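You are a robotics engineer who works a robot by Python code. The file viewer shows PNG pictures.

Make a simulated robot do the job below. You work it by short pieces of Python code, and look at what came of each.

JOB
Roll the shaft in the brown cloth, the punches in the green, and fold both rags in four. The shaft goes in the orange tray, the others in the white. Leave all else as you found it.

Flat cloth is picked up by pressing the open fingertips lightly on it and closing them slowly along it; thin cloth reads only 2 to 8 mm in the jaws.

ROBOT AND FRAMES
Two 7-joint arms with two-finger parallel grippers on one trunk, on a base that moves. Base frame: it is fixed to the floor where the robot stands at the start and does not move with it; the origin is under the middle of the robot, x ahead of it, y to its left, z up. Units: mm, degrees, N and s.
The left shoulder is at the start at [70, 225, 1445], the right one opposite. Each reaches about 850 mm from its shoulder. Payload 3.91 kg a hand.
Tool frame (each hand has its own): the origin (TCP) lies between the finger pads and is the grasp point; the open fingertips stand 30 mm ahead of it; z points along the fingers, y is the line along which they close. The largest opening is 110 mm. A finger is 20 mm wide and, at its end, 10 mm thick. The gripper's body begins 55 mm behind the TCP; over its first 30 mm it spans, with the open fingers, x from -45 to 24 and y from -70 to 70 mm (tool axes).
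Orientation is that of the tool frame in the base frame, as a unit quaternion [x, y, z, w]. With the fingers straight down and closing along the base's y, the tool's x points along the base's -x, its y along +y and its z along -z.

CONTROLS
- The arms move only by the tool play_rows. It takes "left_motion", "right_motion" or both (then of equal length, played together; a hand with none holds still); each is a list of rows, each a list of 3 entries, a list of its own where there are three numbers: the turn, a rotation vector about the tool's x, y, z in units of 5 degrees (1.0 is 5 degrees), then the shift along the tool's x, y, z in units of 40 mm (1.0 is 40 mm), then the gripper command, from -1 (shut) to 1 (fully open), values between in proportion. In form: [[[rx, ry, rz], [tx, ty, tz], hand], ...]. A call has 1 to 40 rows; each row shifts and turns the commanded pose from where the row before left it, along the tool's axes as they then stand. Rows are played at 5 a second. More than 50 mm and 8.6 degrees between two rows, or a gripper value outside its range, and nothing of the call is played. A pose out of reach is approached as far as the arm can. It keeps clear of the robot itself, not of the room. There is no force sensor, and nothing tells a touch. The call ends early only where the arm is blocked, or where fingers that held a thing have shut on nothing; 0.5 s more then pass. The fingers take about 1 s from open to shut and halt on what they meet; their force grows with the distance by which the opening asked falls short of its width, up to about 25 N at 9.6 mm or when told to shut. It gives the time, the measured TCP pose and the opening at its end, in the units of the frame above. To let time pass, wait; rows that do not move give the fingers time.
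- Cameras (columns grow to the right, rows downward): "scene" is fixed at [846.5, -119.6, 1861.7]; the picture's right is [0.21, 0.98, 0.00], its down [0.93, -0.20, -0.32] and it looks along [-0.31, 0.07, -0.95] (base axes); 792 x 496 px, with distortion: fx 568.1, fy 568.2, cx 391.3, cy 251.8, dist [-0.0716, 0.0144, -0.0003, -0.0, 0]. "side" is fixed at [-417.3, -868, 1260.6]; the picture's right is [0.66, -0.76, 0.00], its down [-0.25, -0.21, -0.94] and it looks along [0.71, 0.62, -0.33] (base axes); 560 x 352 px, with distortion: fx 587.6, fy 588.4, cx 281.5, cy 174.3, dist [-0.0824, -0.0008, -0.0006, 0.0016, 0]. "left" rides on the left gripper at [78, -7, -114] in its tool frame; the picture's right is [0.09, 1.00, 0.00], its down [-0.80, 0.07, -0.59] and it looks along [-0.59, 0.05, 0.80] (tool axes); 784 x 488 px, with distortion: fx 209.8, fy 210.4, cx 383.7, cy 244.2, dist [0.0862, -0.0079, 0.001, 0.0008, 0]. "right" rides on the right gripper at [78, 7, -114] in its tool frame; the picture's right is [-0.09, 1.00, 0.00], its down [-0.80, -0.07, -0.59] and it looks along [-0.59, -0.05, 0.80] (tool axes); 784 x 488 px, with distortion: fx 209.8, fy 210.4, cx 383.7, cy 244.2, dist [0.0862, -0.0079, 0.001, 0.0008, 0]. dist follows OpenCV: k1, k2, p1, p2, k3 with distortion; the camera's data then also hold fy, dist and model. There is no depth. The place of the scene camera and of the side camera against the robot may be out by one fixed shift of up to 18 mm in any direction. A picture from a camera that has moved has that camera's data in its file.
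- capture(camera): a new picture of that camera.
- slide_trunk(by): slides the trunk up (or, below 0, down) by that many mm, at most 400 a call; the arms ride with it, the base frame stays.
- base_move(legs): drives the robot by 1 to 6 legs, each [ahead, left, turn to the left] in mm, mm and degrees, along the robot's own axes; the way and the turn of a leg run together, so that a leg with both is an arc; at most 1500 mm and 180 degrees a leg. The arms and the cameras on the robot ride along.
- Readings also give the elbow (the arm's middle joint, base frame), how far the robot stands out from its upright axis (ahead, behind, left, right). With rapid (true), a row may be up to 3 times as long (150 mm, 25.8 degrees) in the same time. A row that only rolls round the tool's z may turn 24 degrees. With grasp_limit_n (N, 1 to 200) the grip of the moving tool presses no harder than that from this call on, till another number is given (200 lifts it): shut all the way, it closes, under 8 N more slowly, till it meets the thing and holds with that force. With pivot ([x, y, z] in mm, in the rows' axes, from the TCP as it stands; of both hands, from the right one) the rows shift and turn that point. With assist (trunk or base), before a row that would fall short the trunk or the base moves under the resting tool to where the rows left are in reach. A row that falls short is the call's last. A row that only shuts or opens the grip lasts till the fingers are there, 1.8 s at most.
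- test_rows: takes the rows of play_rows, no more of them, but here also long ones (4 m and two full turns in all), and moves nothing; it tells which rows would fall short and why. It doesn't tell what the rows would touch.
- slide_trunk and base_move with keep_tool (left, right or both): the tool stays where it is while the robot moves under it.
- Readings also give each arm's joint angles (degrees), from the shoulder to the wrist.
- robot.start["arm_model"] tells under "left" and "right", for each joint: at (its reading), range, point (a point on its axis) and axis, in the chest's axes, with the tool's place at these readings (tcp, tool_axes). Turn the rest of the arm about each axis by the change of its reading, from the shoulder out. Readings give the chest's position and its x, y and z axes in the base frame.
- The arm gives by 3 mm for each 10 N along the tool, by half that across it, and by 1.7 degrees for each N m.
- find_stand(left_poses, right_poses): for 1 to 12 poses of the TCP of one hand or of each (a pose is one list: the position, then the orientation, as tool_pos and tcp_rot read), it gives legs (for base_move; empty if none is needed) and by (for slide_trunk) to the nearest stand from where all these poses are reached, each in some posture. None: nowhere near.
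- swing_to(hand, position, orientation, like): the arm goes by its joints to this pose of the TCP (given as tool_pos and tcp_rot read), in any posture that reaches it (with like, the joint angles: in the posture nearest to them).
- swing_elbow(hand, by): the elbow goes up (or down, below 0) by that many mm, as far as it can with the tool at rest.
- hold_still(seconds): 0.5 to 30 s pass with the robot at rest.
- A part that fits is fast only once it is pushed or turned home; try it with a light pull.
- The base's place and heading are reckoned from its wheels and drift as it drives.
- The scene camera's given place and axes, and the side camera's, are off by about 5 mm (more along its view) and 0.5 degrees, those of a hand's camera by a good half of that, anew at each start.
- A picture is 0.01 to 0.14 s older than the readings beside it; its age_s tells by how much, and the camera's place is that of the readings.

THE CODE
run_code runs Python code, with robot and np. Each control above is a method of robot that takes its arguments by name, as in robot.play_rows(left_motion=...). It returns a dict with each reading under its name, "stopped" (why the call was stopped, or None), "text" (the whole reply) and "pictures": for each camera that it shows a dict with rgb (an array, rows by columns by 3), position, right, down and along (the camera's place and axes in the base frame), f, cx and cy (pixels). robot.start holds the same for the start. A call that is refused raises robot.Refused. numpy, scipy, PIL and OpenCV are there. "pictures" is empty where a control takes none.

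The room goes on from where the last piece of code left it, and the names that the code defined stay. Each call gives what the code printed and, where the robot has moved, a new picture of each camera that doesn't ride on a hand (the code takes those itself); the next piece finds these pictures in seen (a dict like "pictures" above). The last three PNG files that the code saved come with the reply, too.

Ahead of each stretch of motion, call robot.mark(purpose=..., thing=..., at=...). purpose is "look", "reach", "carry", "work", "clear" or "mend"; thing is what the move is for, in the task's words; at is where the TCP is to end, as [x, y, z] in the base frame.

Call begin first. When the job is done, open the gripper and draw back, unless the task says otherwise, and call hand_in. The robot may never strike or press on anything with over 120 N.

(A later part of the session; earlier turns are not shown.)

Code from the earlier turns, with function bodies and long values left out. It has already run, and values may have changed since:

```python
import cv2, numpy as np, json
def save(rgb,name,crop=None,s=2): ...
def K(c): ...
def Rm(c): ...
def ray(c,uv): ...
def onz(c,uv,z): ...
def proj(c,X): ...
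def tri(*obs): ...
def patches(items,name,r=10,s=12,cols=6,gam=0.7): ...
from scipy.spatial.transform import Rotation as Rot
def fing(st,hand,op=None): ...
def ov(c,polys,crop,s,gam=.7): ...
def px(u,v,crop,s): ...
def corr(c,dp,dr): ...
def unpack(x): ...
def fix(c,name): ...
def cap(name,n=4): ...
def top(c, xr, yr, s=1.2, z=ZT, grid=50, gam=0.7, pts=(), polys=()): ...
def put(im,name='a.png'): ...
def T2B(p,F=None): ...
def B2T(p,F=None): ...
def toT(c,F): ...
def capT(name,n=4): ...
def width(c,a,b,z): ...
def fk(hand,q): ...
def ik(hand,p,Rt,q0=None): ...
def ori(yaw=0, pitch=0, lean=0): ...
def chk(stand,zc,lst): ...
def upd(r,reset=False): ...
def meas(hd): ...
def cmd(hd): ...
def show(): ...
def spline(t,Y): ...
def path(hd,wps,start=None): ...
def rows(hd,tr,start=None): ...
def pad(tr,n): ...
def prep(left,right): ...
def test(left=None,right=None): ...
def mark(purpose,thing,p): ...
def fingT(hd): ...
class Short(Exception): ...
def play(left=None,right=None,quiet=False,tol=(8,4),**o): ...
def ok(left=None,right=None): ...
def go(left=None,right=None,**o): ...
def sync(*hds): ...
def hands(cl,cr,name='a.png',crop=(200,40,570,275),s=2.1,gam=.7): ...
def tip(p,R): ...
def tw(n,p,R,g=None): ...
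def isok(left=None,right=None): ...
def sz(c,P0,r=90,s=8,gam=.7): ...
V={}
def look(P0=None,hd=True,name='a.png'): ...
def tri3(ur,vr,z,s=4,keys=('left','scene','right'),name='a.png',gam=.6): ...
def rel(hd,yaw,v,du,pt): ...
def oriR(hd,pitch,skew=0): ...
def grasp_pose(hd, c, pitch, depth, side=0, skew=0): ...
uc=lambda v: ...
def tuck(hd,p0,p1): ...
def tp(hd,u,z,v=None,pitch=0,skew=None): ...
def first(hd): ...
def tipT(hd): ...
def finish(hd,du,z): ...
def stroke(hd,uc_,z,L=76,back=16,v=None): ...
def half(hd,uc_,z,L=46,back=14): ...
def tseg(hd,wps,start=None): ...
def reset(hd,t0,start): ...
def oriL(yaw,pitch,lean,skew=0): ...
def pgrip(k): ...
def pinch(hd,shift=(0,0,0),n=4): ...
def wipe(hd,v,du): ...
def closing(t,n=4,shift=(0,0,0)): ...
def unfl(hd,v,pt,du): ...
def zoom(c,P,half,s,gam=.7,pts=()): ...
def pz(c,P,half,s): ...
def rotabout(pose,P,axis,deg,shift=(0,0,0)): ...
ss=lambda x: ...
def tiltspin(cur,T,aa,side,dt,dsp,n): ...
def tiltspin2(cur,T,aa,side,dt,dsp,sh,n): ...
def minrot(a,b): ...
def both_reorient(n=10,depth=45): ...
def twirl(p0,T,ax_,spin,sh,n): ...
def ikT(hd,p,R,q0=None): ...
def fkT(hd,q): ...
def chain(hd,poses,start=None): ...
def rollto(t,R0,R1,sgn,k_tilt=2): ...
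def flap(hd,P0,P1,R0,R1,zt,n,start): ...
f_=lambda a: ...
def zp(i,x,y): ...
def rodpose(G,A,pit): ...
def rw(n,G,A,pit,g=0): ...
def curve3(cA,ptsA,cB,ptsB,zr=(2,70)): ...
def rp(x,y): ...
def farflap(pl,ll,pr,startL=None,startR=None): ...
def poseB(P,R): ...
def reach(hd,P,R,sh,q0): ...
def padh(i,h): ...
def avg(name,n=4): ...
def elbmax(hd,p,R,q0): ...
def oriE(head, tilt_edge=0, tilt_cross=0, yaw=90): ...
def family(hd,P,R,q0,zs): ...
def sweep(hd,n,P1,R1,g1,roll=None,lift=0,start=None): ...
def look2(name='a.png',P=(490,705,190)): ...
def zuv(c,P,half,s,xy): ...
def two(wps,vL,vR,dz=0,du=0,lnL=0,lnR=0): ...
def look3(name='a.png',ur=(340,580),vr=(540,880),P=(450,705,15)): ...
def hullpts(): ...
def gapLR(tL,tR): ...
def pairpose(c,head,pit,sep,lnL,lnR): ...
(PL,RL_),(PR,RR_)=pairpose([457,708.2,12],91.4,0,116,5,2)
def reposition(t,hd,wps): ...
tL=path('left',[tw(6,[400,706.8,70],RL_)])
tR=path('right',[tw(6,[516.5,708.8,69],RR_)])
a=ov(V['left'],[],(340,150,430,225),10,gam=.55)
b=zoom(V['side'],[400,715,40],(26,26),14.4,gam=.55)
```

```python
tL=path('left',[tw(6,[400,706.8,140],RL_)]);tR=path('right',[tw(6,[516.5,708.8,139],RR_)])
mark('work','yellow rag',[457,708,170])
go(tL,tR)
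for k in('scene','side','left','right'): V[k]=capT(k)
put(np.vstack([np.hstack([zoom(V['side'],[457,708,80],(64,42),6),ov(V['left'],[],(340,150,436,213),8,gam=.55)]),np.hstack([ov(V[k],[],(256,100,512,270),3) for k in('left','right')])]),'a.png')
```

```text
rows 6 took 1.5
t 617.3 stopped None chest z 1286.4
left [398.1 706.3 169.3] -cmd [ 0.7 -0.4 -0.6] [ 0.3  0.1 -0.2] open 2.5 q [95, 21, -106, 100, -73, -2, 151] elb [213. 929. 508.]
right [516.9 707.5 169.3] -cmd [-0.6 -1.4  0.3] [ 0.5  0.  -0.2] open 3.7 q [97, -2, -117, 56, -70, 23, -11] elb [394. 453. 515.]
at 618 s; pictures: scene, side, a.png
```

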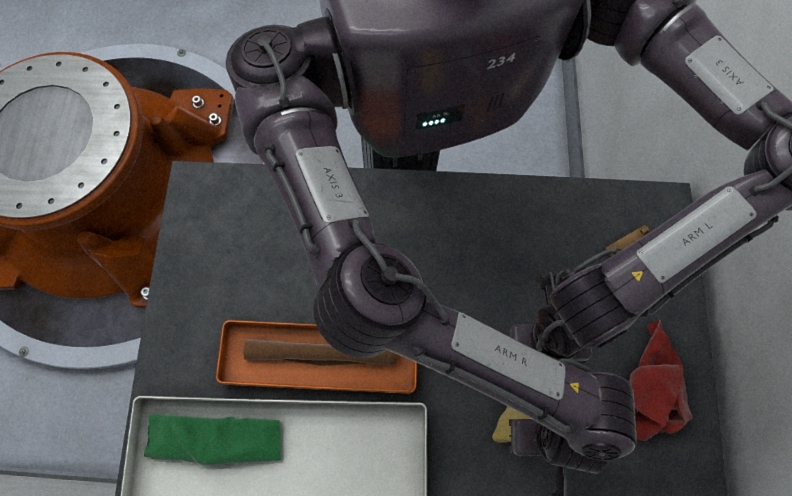

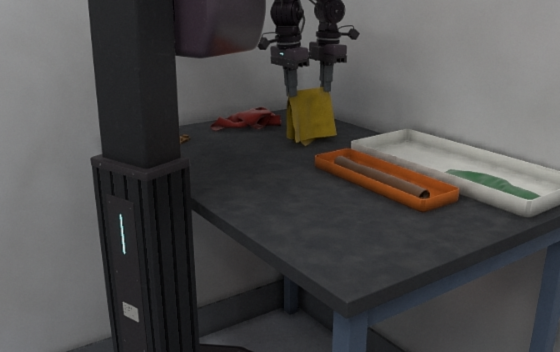

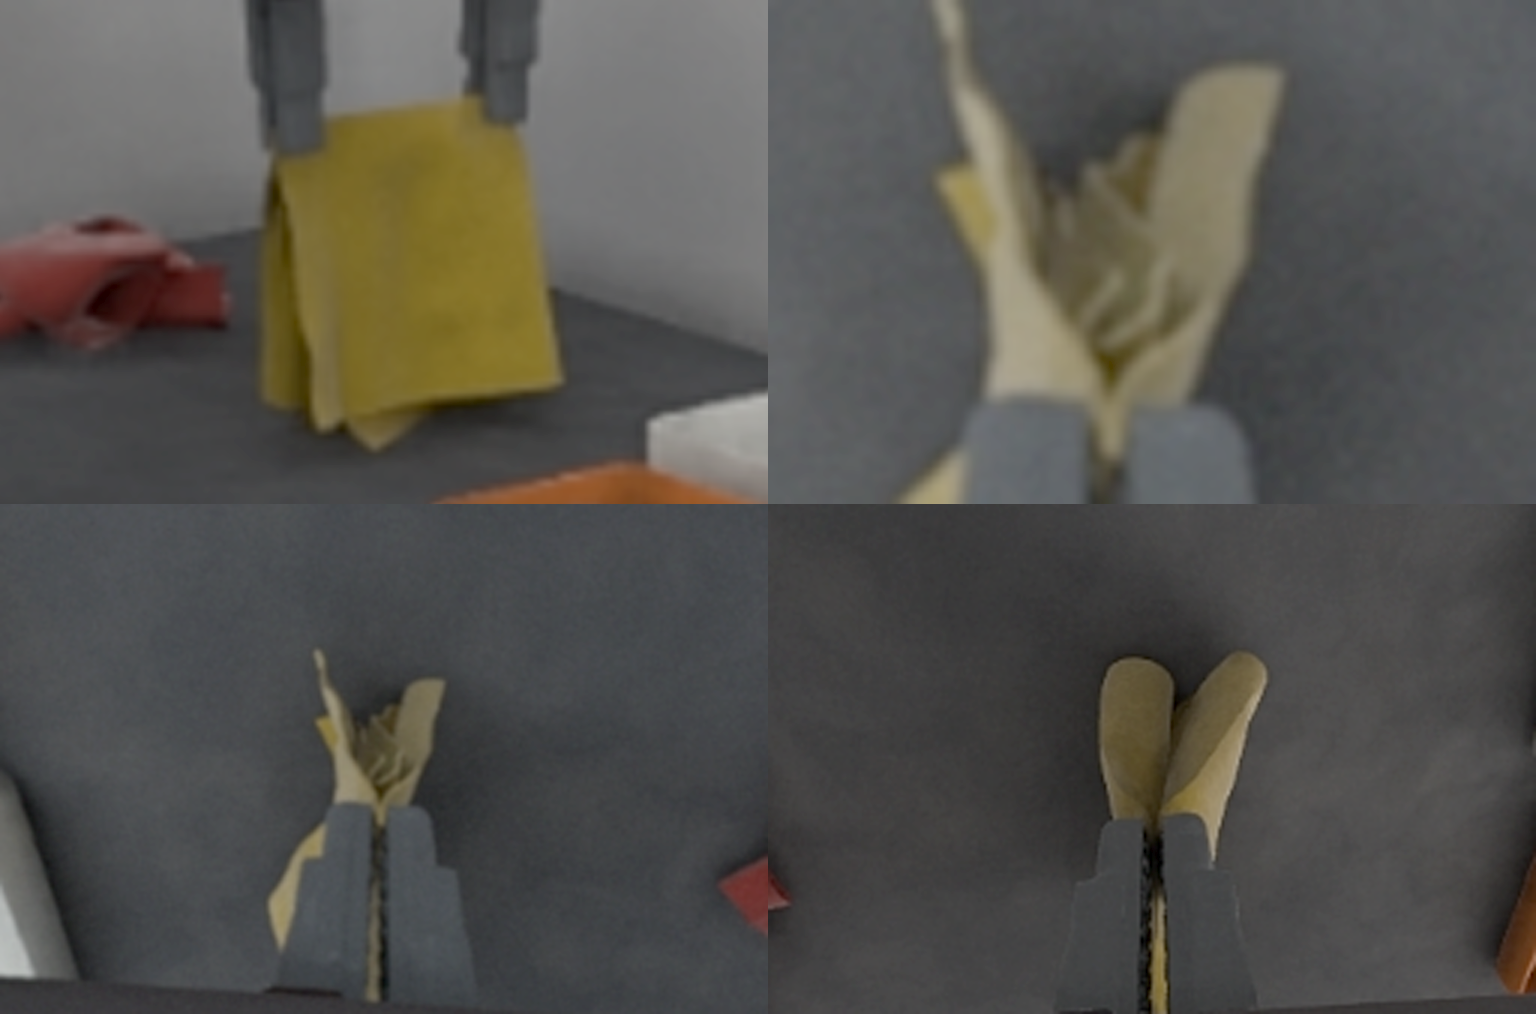

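```python
def tilted(ang,PLt,dL=0):
    Q=Rot.from_rotvec(-np.radians(ang)*np.array([-np.sin(np.radians(1.4)),np.cos(np.radians(1.4)),0])).as_matrix()
    PLt=np.array(PLt,float);a=Q@RL_;b=Q@RR_
    return (PLt+dL*(Q@np.array([0,0,-1.])),a),(PLt+Q@np.array([116.5,2,-1.]),b)
def tiltpath(a0,a1,P0,P1,n):
    L=[];Rr=[]
    for i in range(1,n+1):
        f=i/n;s=f*f*(3-2*f)
        (p,a),(q,b)=tilted(a0+(a1-a0)*s,np.array(P0)+(np.array(P1,float)-P0)*s)
        L.append((tip(p,a),a,0));Rr.append((tip(q,b),b,0))
    return L,Rr
tL,tR=tiltpath(0,56,[400,706.8,140],[440,690,150],11)
print(tL[-1][1][:,2],tR[-1][0]);test(tL,tR)
```

```text
[ 0.87435862  0.02136886 -0.48480962] [481.72062002 690.17243132 263.66892128]
left_motion 11 max step 3.5 mm 7.6 deg
right_motion 11 max step 14.8 mm 7.6 deg
every row is in reach
at 618 s; pictures: scene, side
```

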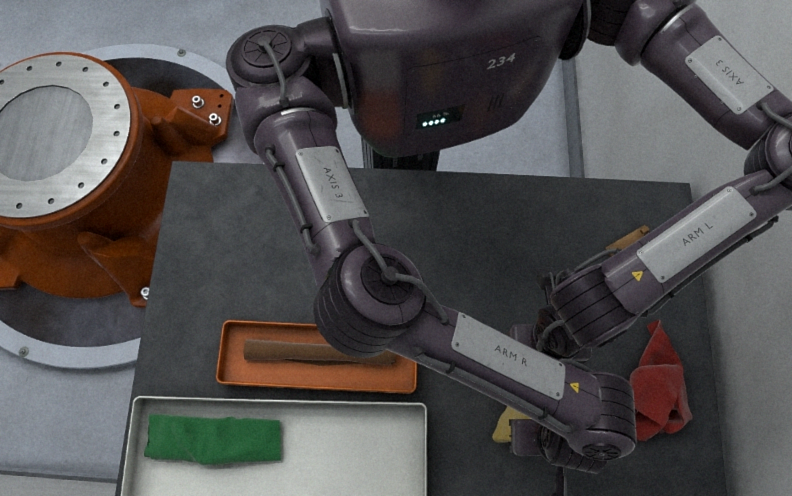

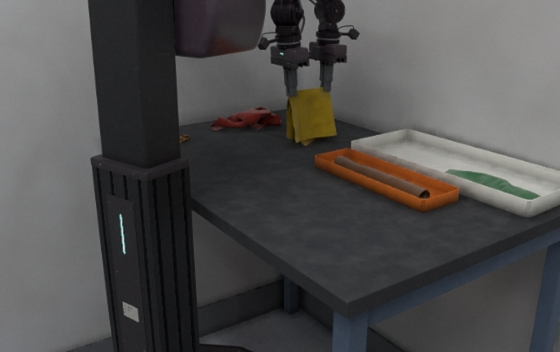

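```python
mark('mend','yellow rag',[414,690,165])
go(tL,tR)
def look4(P):
    for k in('scene','side','left','right'): V[k]=capT(k)
    put(np.vstack([np.hstack([zoom(V['side'],P,(64,48),6),ov(V['left'],[],(320,120,448,216),6,gam=.55)]),np.hstack([ov(V[k],[],(256,100,512,270),3) for k in('left','right')])]),'a.png')
look4([520,690,160])
```

```text
rows 11 took 3.8
t 621.1 stopped None chest z 1286.5
left [413.9 689.9 164.1] -cmd [ 0.2  0.6 -0.4] [0.2 0.  0.1] open 2.3 q [102, 17, -144, 121, -1, -69, 135] elb [218. 917. 530.]
right [480.6 688.5 263.7] -cmd [-1.1 -1.7  0. ] [ 0.2 -0.1 -0. ] open 3.7 q [118, -12, -125, 100, -79, -22, 40] elb [343. 486. 614.]
at 622 s; pictures: scene, side, a.png
```

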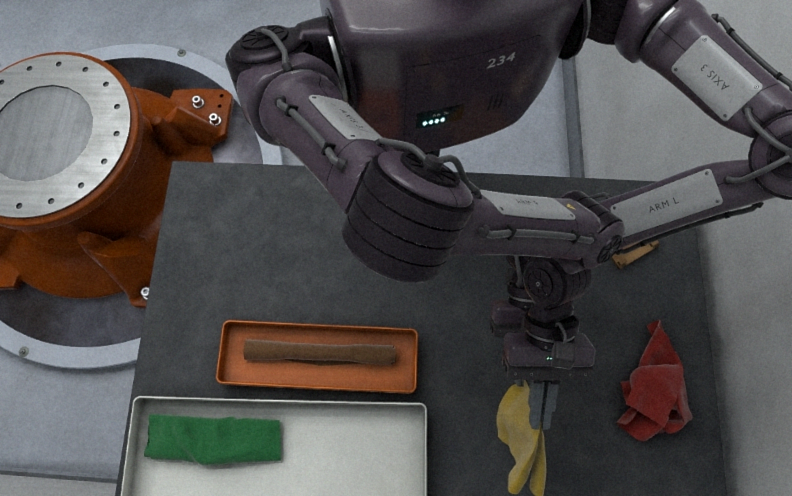

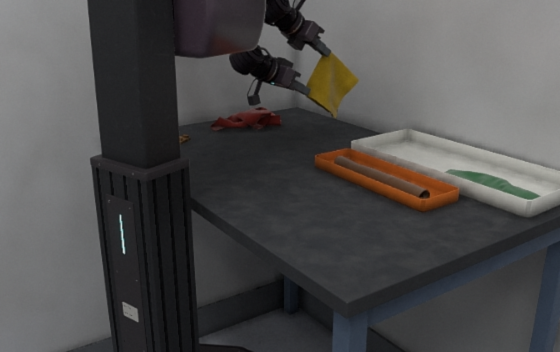

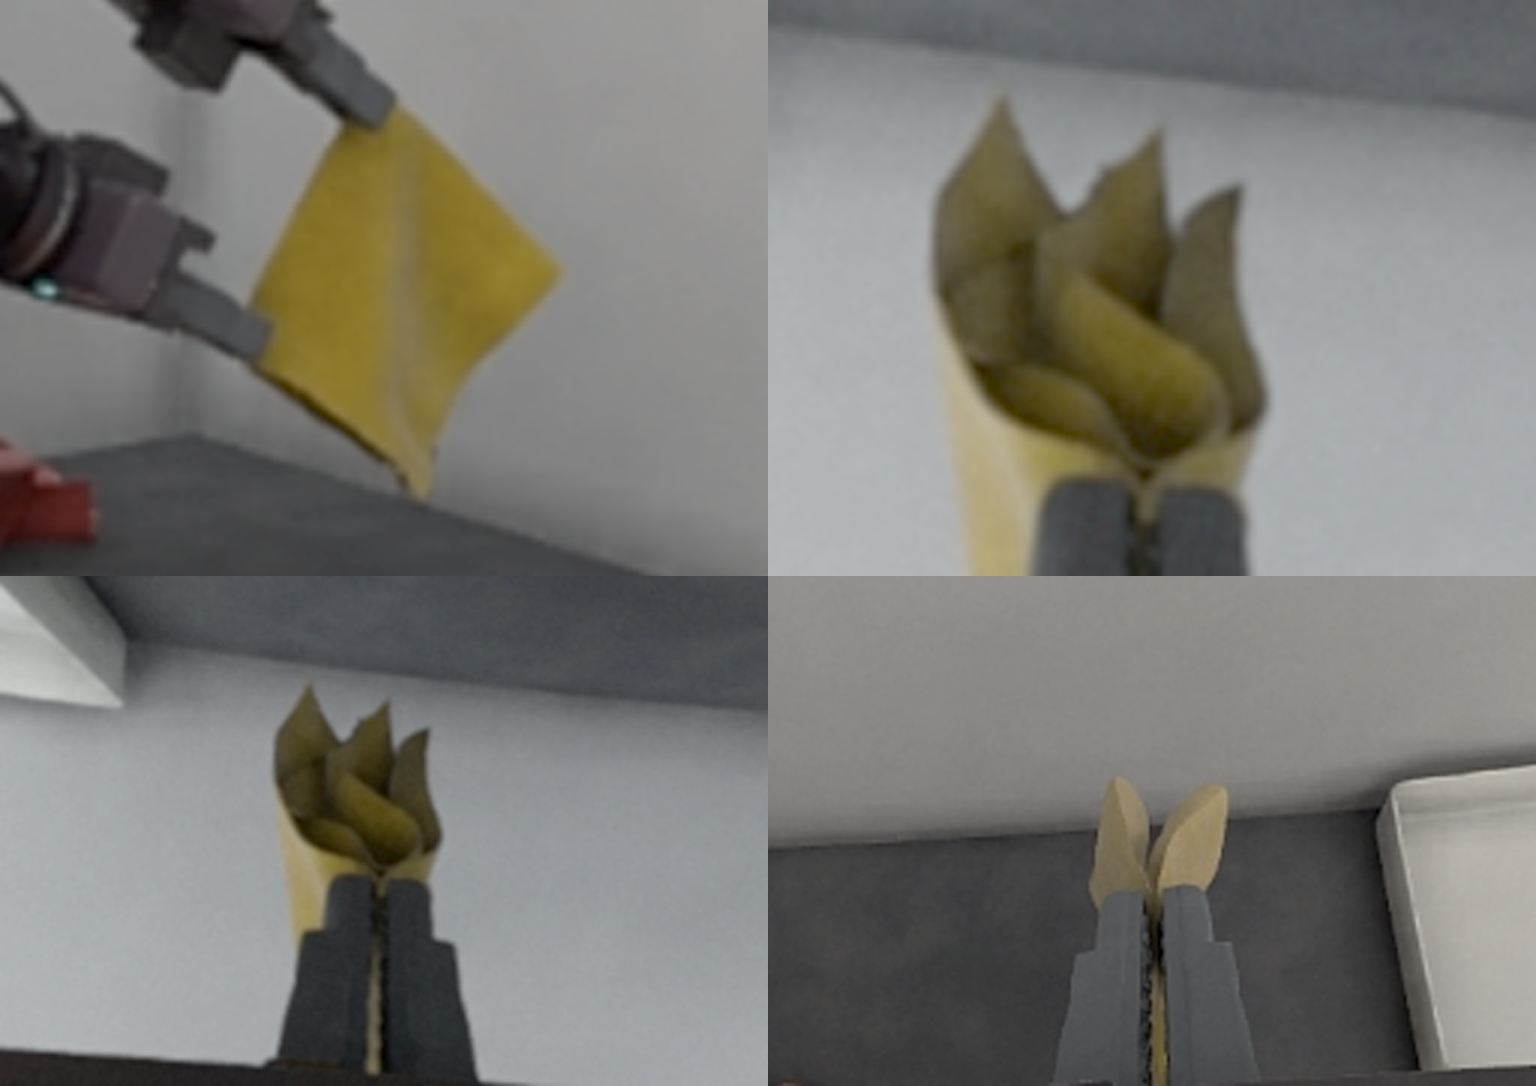

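```python
p,R=cmd('left');zax=R[:,2];xax=R[:,0]
tL=path('left',[(2,p+zax*2,R,30),(3,p+zax*22-xax*2,R,46),(1,p+zax*22-xax*2,R,46)])
mark('mend','yellow rag',p+zax*22)
go(tL,None)
look4([520,690,160])
```

```text
rows 6 took 2.8
t 623.9 stopped None chest z 1286.5
left [434.2 690.3 154.9] -cmd [ 0.2  0.4 -0.7] [0.3 0.3 0. ] open 46.0 q [100, 17, -142, 117, -2, -66, 134] elb [220. 917. 520.]
right [480.4 688.8 263.8] -cmd [-1.3 -1.4  0.1] [ 0.2  0.  -0. ] open 3.7 q [118, -12, -125, 100, -79, -22, 40] elb [343. 486. 614.]
at 624 s; pictures: scene, side, a.png
```

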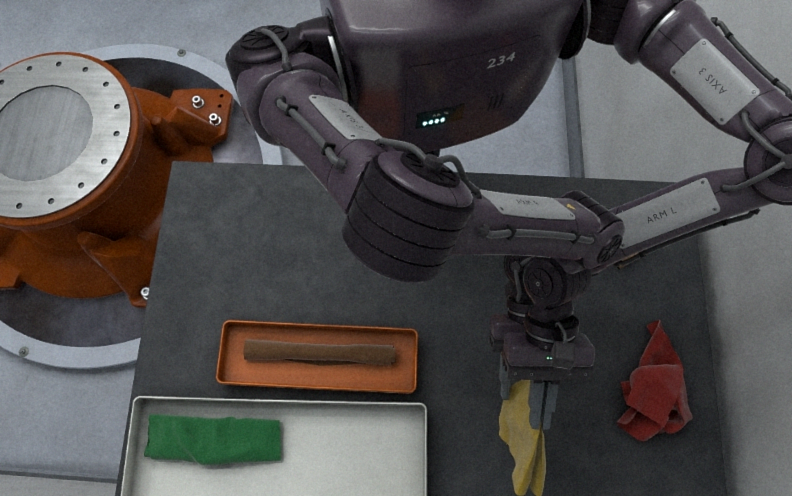

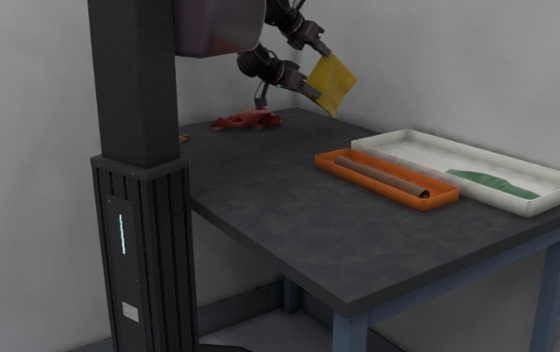

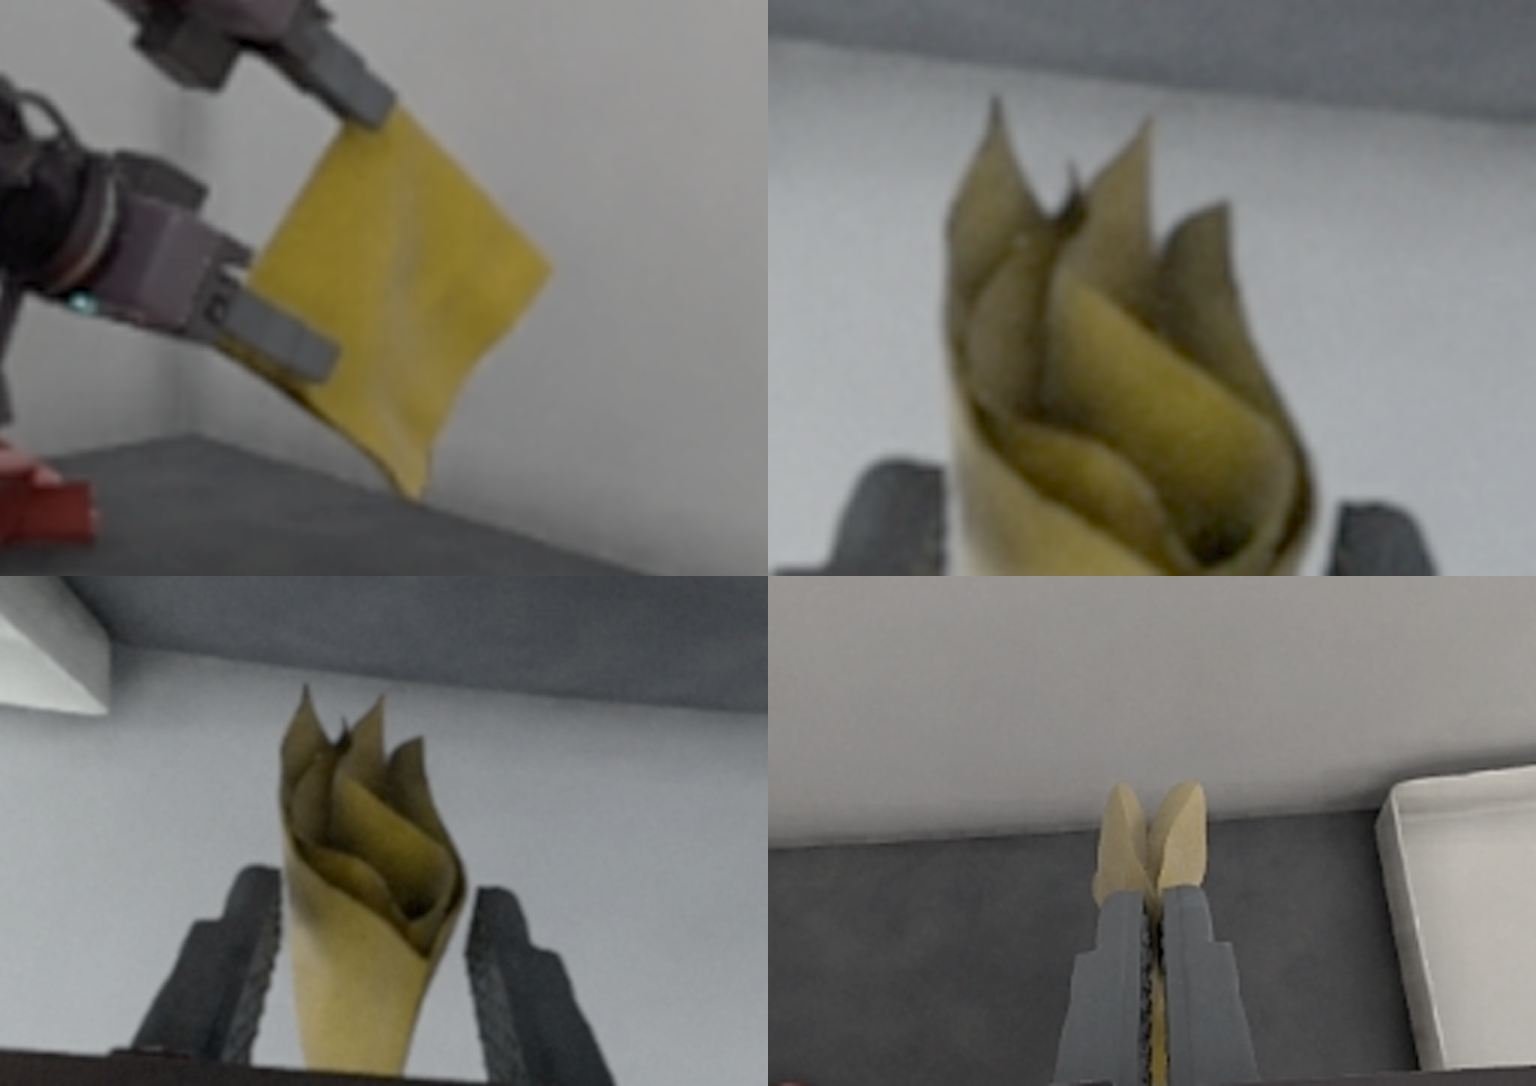

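```python
p,R=cmd('left');zax=R[:,2];yax=R[:,1]
tL=path('left',[(2,p-zax*8+yax*2,R,36),(3,p-zax*9+yax*1,R,0),(1,p-zax*9+yax*1,R,0)])
mark('mend','yellow rag',p-zax*9)
go(tL,None)
look4([520,690,160])
```

```text
rows 6 took 2.9
t 626.8 stopped None chest z 1286.5
left [426.1 690.8 159.5] -cmd [ 0.   0.1 -0.5] [-0.1  0.3  0.1] open 4.4 q [100, 17, -142, 119, -1, -67, 134] elb [217. 919. 524.]
right [480.5 688.8 263.8] -cmd [-1.2 -1.4  0.1] [ 0.2  0.  -0. ] open 3.7 q [118, -12, -125, 100, -79, -22, 40] elb [343. 486. 614.]
at 627 s; pictures: scene, side, a.png
```

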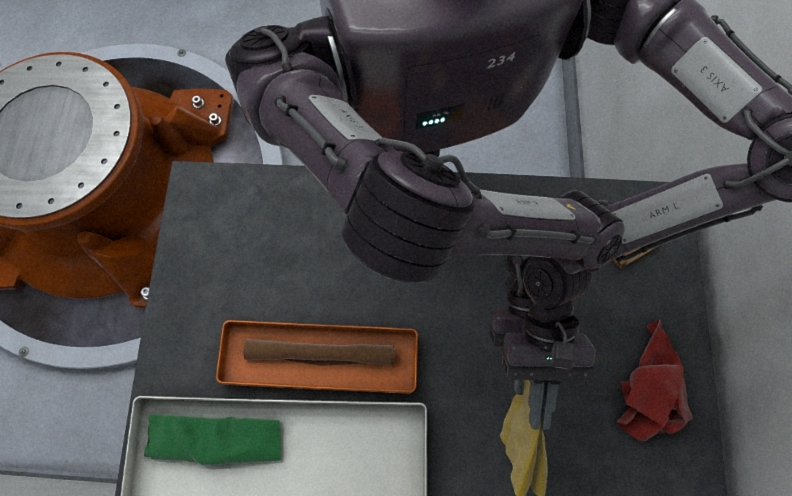

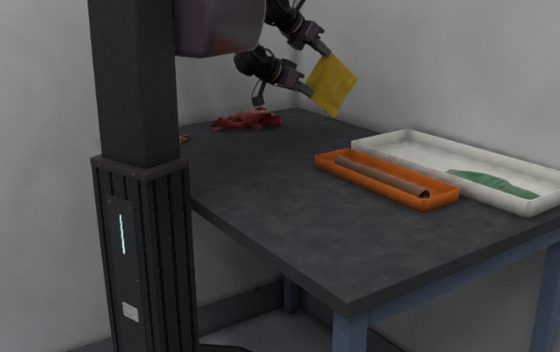

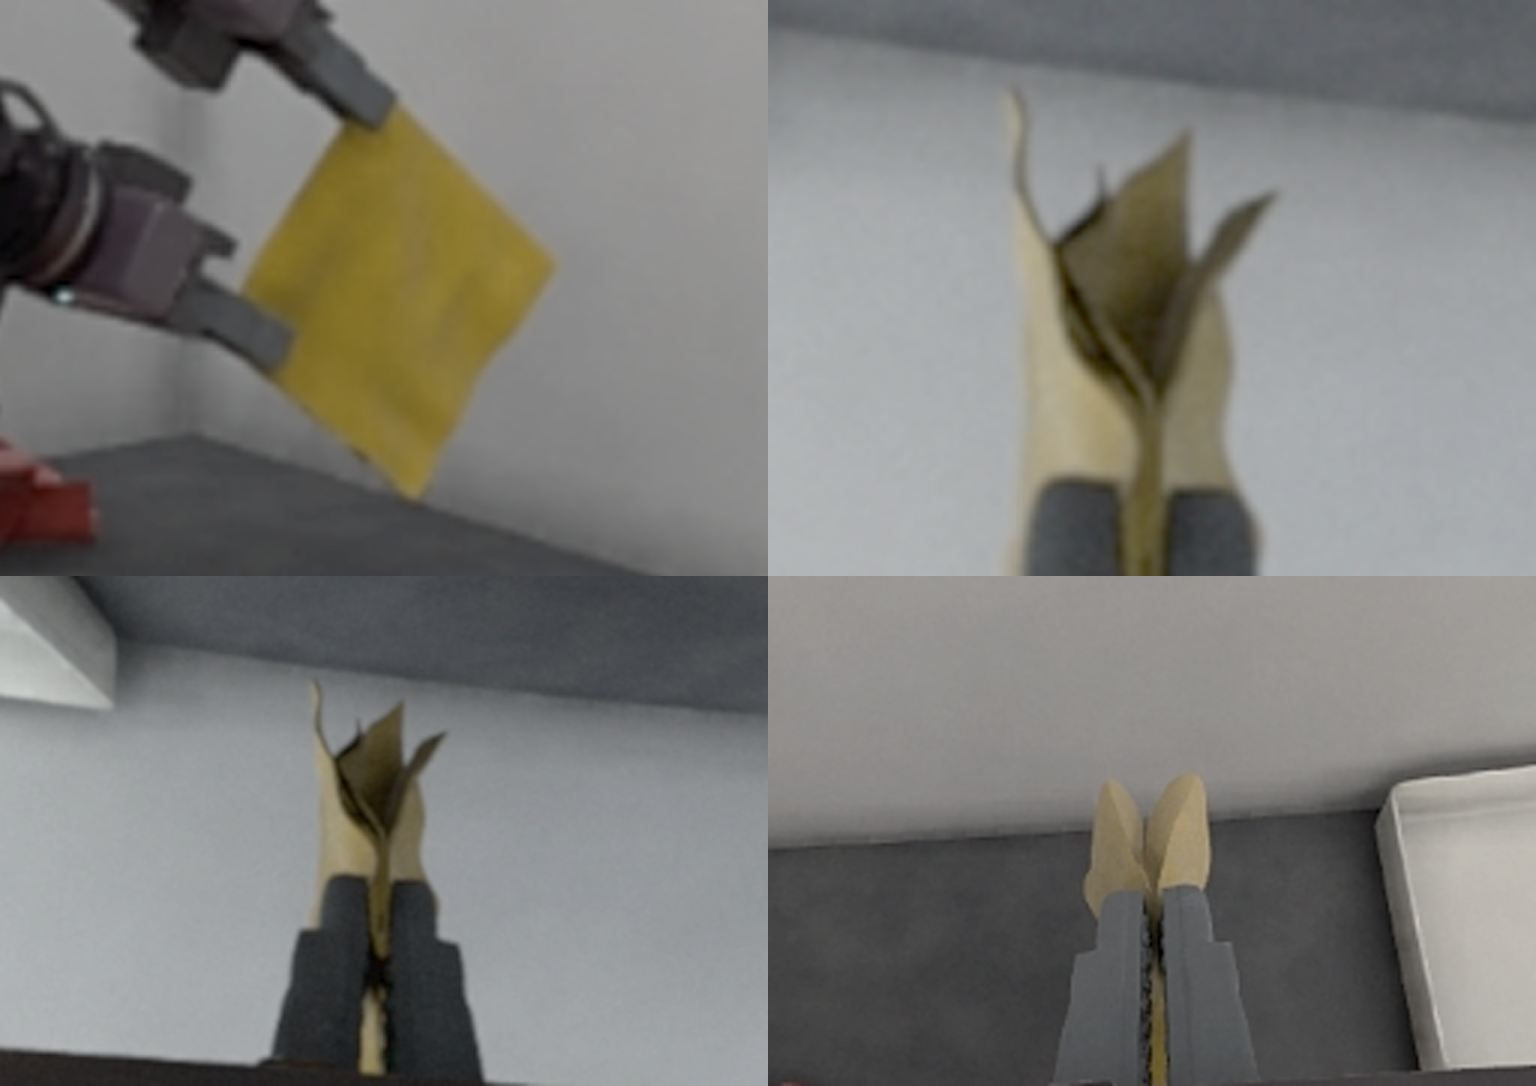

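```python
def ragframe(dL,dR):
    (pl,Rl_),(pr,Rr_)=cmd('left'),cmd('right')
    tl=pl+30*Rl_[:,2];tr_=pr+30*Rr_[:,2]
    al=tl-dL*Rl_[:,2];ar=tr_-dR*Rr_[:,2]
    r=(al-ar)/np.linalg.norm(al-ar);h=Rl_[:,2]+Rr_[:,2];h-=r*(h@r);h/=np.linalg.norm(h)
    F=np.stack([r,h,np.cross(r,h)],1)
    return dict(F=F,o=tr_,L=(F.T@(tl-tr_),F.T@Rl_),R=(np.zeros(3),F.T@Rr_))
def Fof(pit,head=0,roll=0):
    r=np.array([0,1.,0]);h=np.array([np.sin(np.radians(pit)),0,-np.cos(np.radians(pit))])
    return Rot.from_euler('z',head,degrees=True).as_matrix()@np.stack([r,h,np.cross(r,h)],1)
def hands(G,o,F):
    return [(tip(o+F@G[k][0],F@G[k][1]),F@G[k][1],0) for k in'LR']
def carry(G,o0,F0,o1,F1,n,lift=0):
    rv=Rot.from_matrix(F1@F0.T).as_rotvec();L=[];Rr=[];mid=G['L'][0]/2
    c0=o0+F0@mid;c1=np.array(o1,float)+F1@mid
    for i in range(1,n+1):
        f=i/n;s=f*f*(3-2*f);F=Rot.from_rotvec(rv*s).as_matrix()@F0
        c=c0+(c1-c0)*s+np.array([0,0,lift*np.sin(np.pi*f)])
        a,b=hands(G,c-F@mid,F);L.append(a);Rr.append(b)
    return L,Rr
G=ragframe(40,15);print(np.round(G['F'],2),G['o'],np.round(G['L'][0],1),np.round(G['L'][1][:,2],2),np.round(G['R'][1][:,2],2))
F1=Fof(56)
tL,tR=carry(G,G['o'],G['F'],[600,313,160],F1,18,lift=10)
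print([np.round(t[-1][0]+30*t[-1][1][:,2]) for t in(tL,tR)],gapLR(tL,tR));test(tL,tR)
```

```text
[[-0.65  0.76  0.02]
 [-0.    0.02 -1.  ]
 [-0.76 -0.65 -0.01]] [505.98388485 690.76541274 246.03536371] [ 1.114e+02  2.430e+01 -1.000e-01] [-0.2   0.98 -0.  ] [-0.08  1.    0.  ]
[array([620., 424., 146.]), array([600., 313., 160.])] [30, 30, 30, 30, 30, 30, 30, 30, 30, 30, 30, 30, 30, 30, 30, 30, 30, 30]
left_motion 18 max step 26.2 mm 7.5 deg
right_motion 18 max step 33.6 mm 7.5 deg
every row is in reach
at 627 s; pictures: scene, side
```

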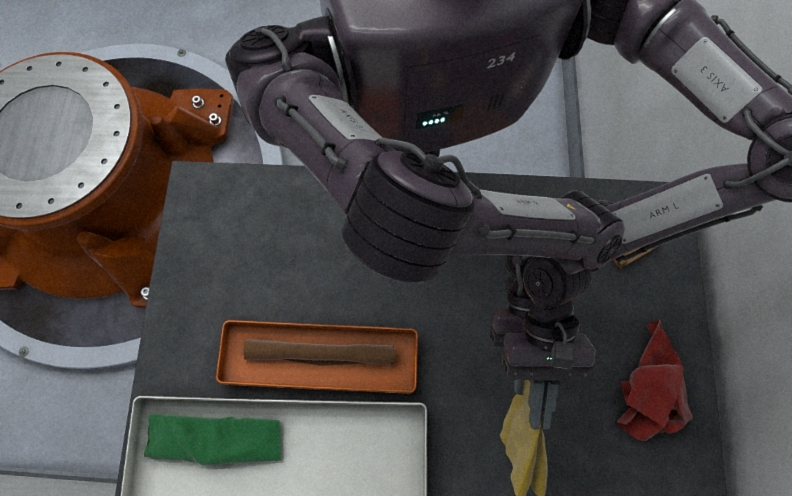

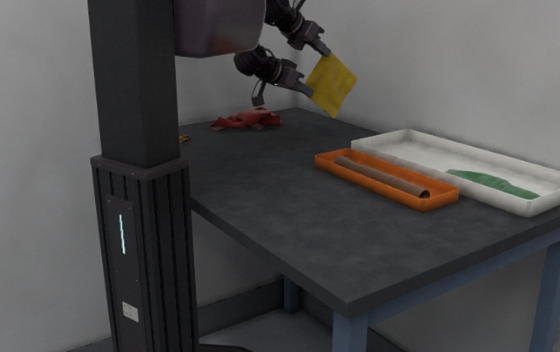

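```python
mark('carry','yellow rag',[585,369,170])
go(tL,tR)
def look5(P):
    for k in('scene','side','left','right'): V[k]=capT(k)
    put(np.vstack([np.hstack([zoom(V['side'],P,(64,48),6),zoom(V['scene'],P,(96,72),4)]),np.hstack([ov(V[k],[],(192,40,576,280),2) for k in('left','right')])]),'a.png')
look5([590,369,80])
```

```text
rows 18 took 4.0
t 630.8 stopped None chest z 1286.8
left [597.1 428.6 160.4] -cmd [ 1.3 -1.7 -2.5] [0.1 0.1 0.3] open 4.1 q [82, -20, -118, 60, -24, -36, 47] elb [268. 726. 441.]
right [573.5 312.3 175.4] -cmd [-1.7 -3.  -1.4] [ 0.4 -0.  -0.3] open 3.7 q [105, 83, -144, 123, -1, -58, 18] elb [271.  64. 485.]
at 631 s; pictures: scene, side, a.png
```

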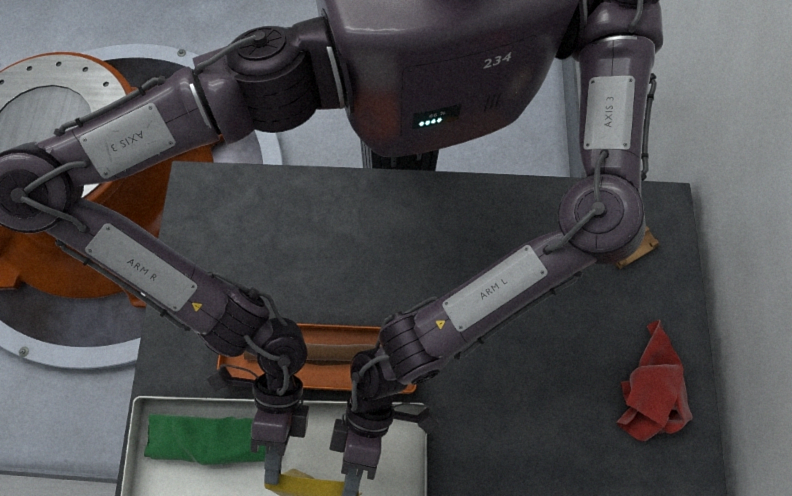

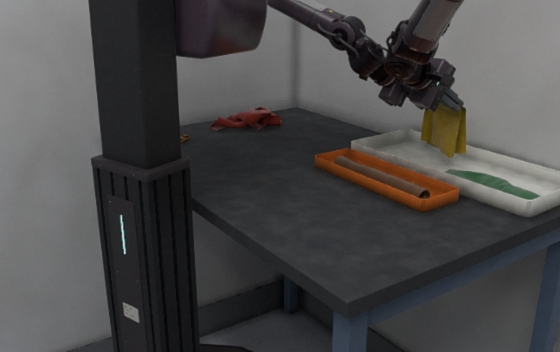

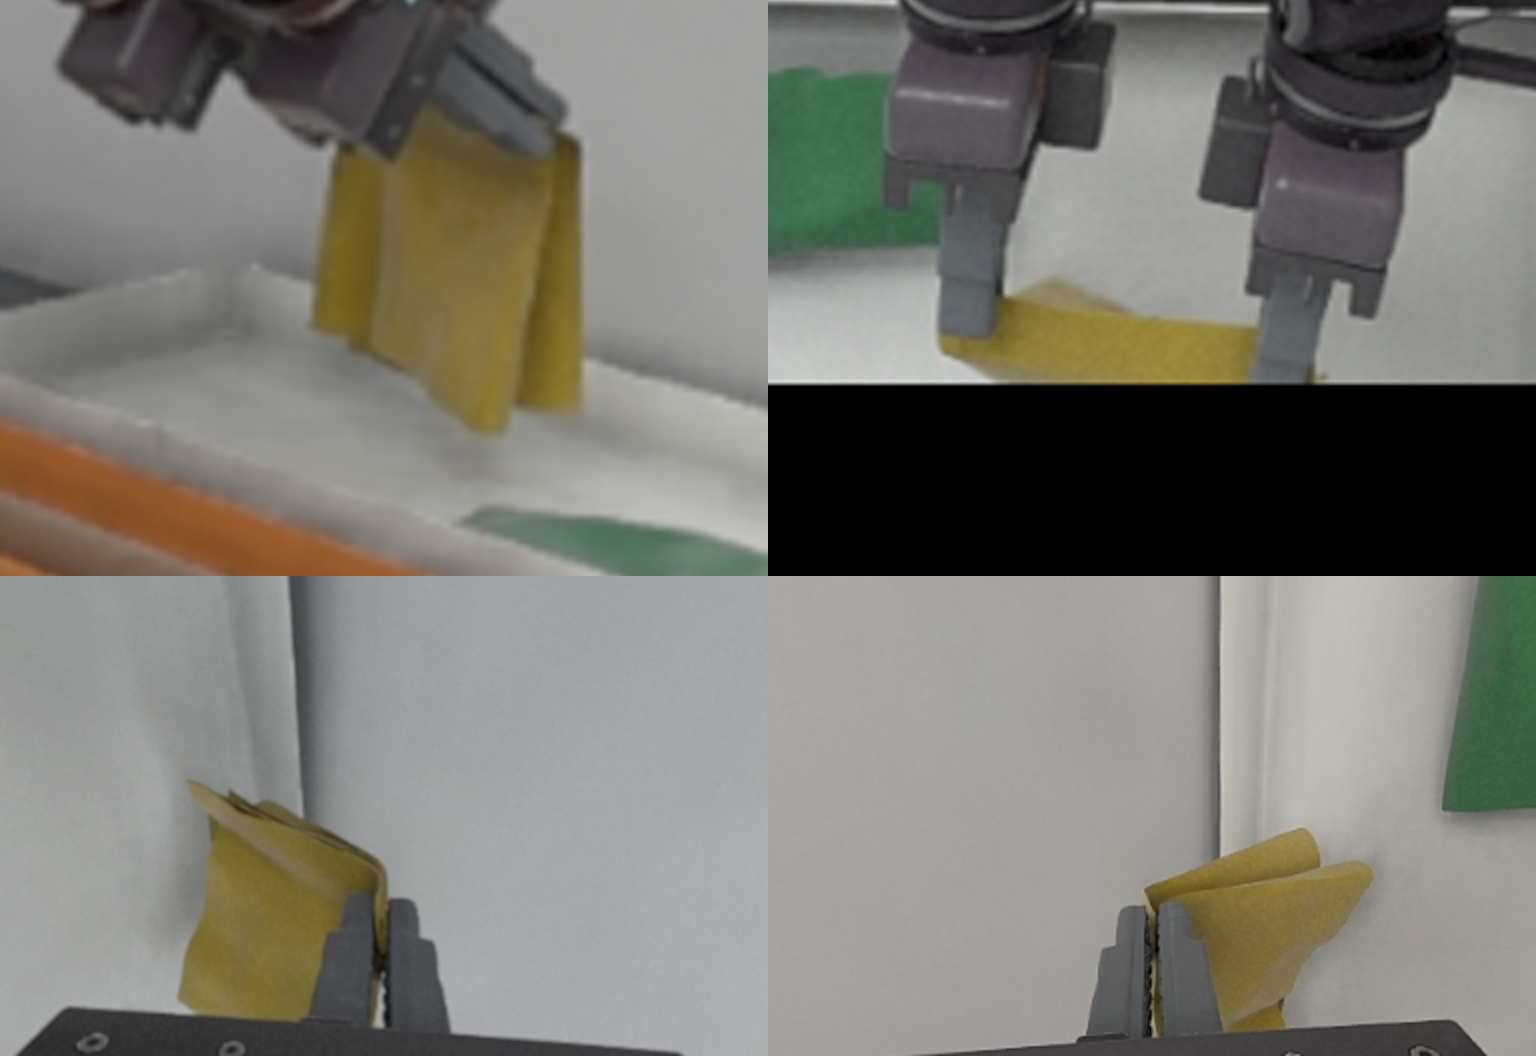

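```python
P0=(590,369,80);Z=lambda xy:zuv(V['side'],P0,(64,48),6,xy)
print(tri((V['side'],Z((492,433))),(V['right'],(491,186)),(V['left'],(283,252))))
print(tri((V['side'],Z((570,411))),(V['right'],(463,167))))
print(tri((V['side'],Z((310,326))),(V['left'],(286.5,142))))
print(onz(V['right'],(418,100),38.5),onz(V['left'],(340,100),38.5))
for hd in('left','right'):
    p,R=meas(hd);print(hd,p+30*R[:,2])
```

```text
(array([593. , 315. ,  32.5]), [2.2, 1.9, 0.9])
(array([623.8, 300.1,  39.6]), [1.1, 1.1])
(array([622.4, 438.8,  43.4]), [0.0, 0.0])
[695.9628426 238.3912586  38.5      ] [693.47674267 457.18940926  38.5       ]
left [621.45514586 422.87417313 143.91249651]
right [598.29568258 309.99277194 158.63894106]
at 631 s; pictures: none, as the robot has not moved
```

```python
def laypath(G,wps,vR,sep,dlen):
    L=[];Rr=[]
    for n,u,z,pit,ang in wps:
        F=Fof(pit);a=np.radians(ang)
        Rr.append(tw(n,[u,vR,z],F@G['R'][1]))
        L.append(tw(n,[u+dlen*np.sin(a),vR+sep,z-dlen*np.cos(a)],F@G['L'][1]))
    return path('left',L),path('right',Rr)
W=[(4,652,143,54,8),(2,645,128,53,5),(3,606,119,48,15)]
W2=[(3,568,89,42,30),(3,536,44,35,55),(3,519,17,31,85)]
tL,tR=laypath(G,W+W2,316,109,25);test(tL,tR);print(gapLR(tL,tR))
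```

```text
left_motion 18 max step 15.3 mm 2.5 deg
right_motion 18 max step 18.7 mm 2.5 deg
left hand would fall short: row 3, 4, 5 (row 3: the arm would meet the robot's body; short by 5.0 mm and 0.0 degrees; the last pose is in reach with the trunk moved by -50.0 mm; with assist the robot looks for a place from which the rows are in reach)
[29, 28, 29, 31, 31, 31, 30, 30, 29, 29, 29, 28, 28, 29, 29, 30, 30, 30]
at 631 s; pictures: scene, side
```

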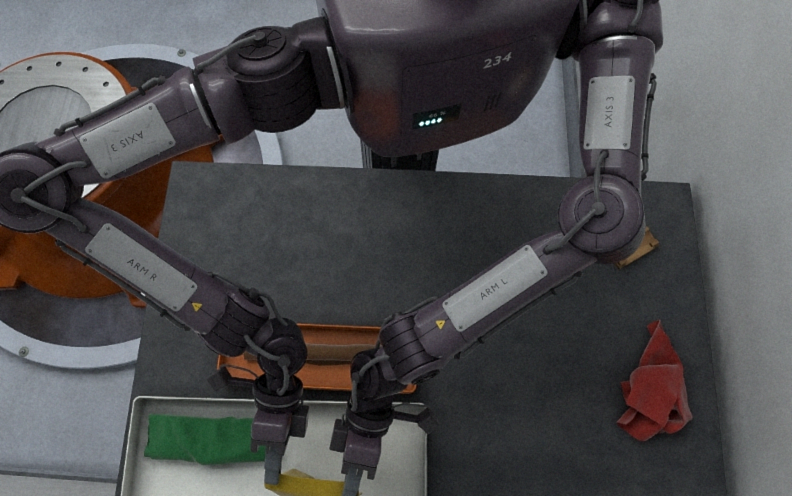

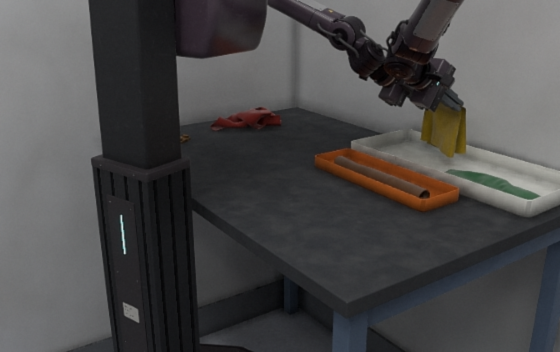

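```python
def laypath(G,wps,vR,sep,dlen,xl=0):
    L=[];Rr=[]
    for n,u,z,pit,ang in wps:
        F=Fof(pit);a=np.radians(ang)
        Rr.append(tw(n,[u,vR,z],F@G['R'][1]))
        L.append(tw(n,[u+dlen*np.sin(a),vR+sep,z-dlen*np.cos(a)],F@Rot.from_euler('z',xl,degrees=True).as_matrix()@G['L'][1]))
    return path('left',L),path('right',Rr)
print(np.round(Rot.from_euler('z',5,degrees=True).as_matrix()@G['L'][1][:,2],2))
for pit,xl in((62,0),(58,4),(62,4),(62,8),(66,4)):
    W=[(4,652,143,pit,8),(2,645,128,pit-1,5),(3,606,119,pit-8,15)]
    W2=[(3,568,89,pit-17,30),(3,536,44,36,55),(3,519,17,31,85)]
    tL,tR=laypath(G,W+W2,316,109,25,xl);print(pit,xl,isok(tL,tR))
```

```text
[-0.28  0.96 -0.  ]
62 0 False
58 4 True
62 4 True
62 8 True
66 4 False
at 631 s; pictures: scene, side
```

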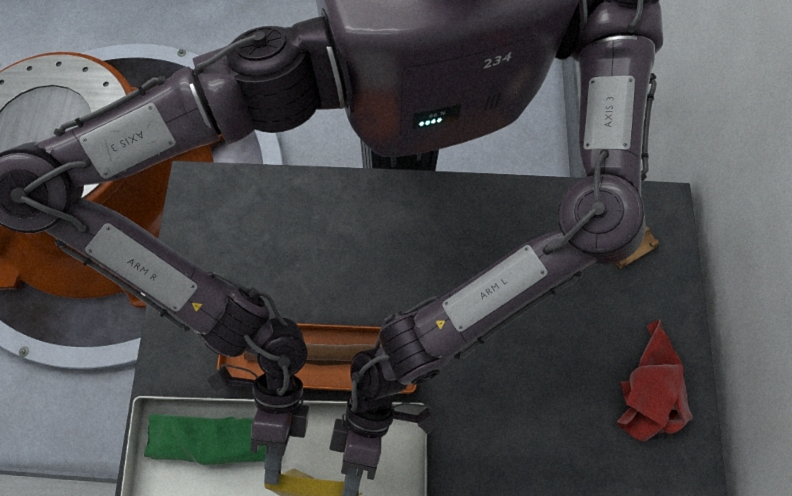

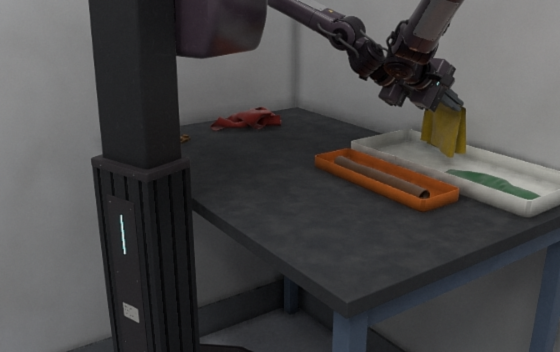

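```python
pit,xl=58,5
W=[(4,652,143,pit,8),(2,646,129,pit-1,5),(3,606,120,pit-8,15)]
tL,tR=laypath(G,W,317,106.5,25,xl)
mark('carry','yellow rag',[590,370,130])
go(tL,tR)
look5([600,369,60])
```

```text
rows 9 took 4.4
t 635.2 stopped None chest z 1287.5
left [591.1 432.2 112.3] -cmd [ 0.7  0.2 -2. ] [0.1 0.1 0. ] open 4.1 q [56, -12, -90, 56, -13, -36, 0] elb [227. 753. 328.]
right [581.1 319.1 137.3] -cmd [-2.  -0.2 -2. ] [ 0.4 -0.2 -0.1] open 3.5 q [84, 79, -121, 117, -12, -54, 26] elb [290.  77. 469.]
at 635 s; pictures: scene, side, a.png
```

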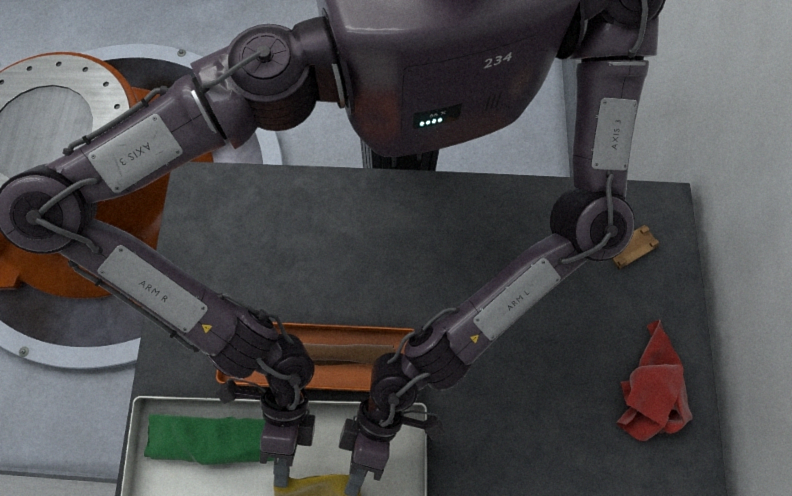

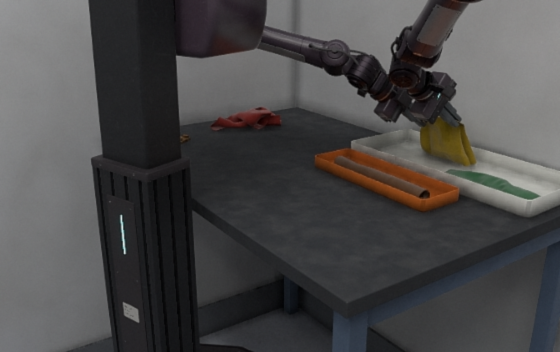

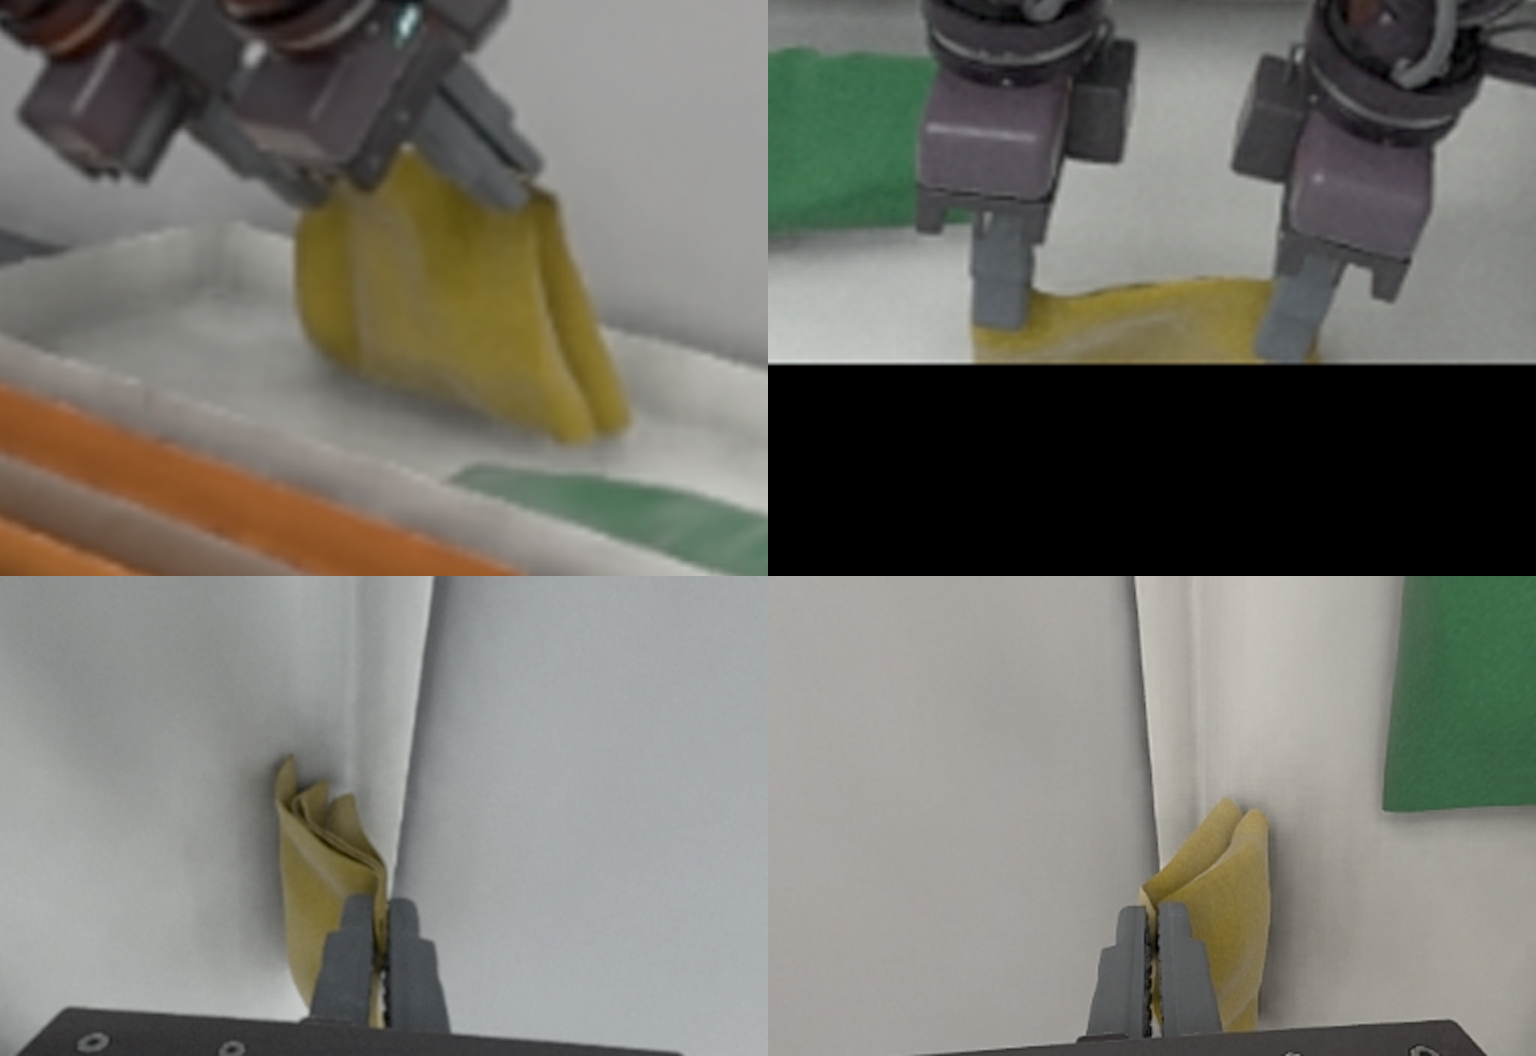

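```python
W2=[(3,569,90,pit-17,30),(3,538,46,36,55),(3,521,18,31,90)]
tL,tR=laypath(G,W2,317,107,24,3)
print(isok(tL,tR))
mark('carry','yellow rag',[517,370,43])
go(tL,tR)
look5([560,369,40])
```

```text
True
rows 9 took 3.1
t 638.3 stopped None chest z 1286.6
left [530.6 431.   43.4] -cmd [ 0.6 -0.4  0.5] [-0.  -0.3  0.2] open 4.6 q [49, -15, -81, 52, -30, -40, 4] elb [209. 733. 303.]
right [503.7 319.6  42.4] -cmd [-1.9  0.3 -1.3] [ 0.2  0.2 -0.1] open 3.5 q [77, 72, -121, 113, -31, -46, 45] elb [316.  98. 452.]
at 638 s; pictures: scene, side, a.png
```

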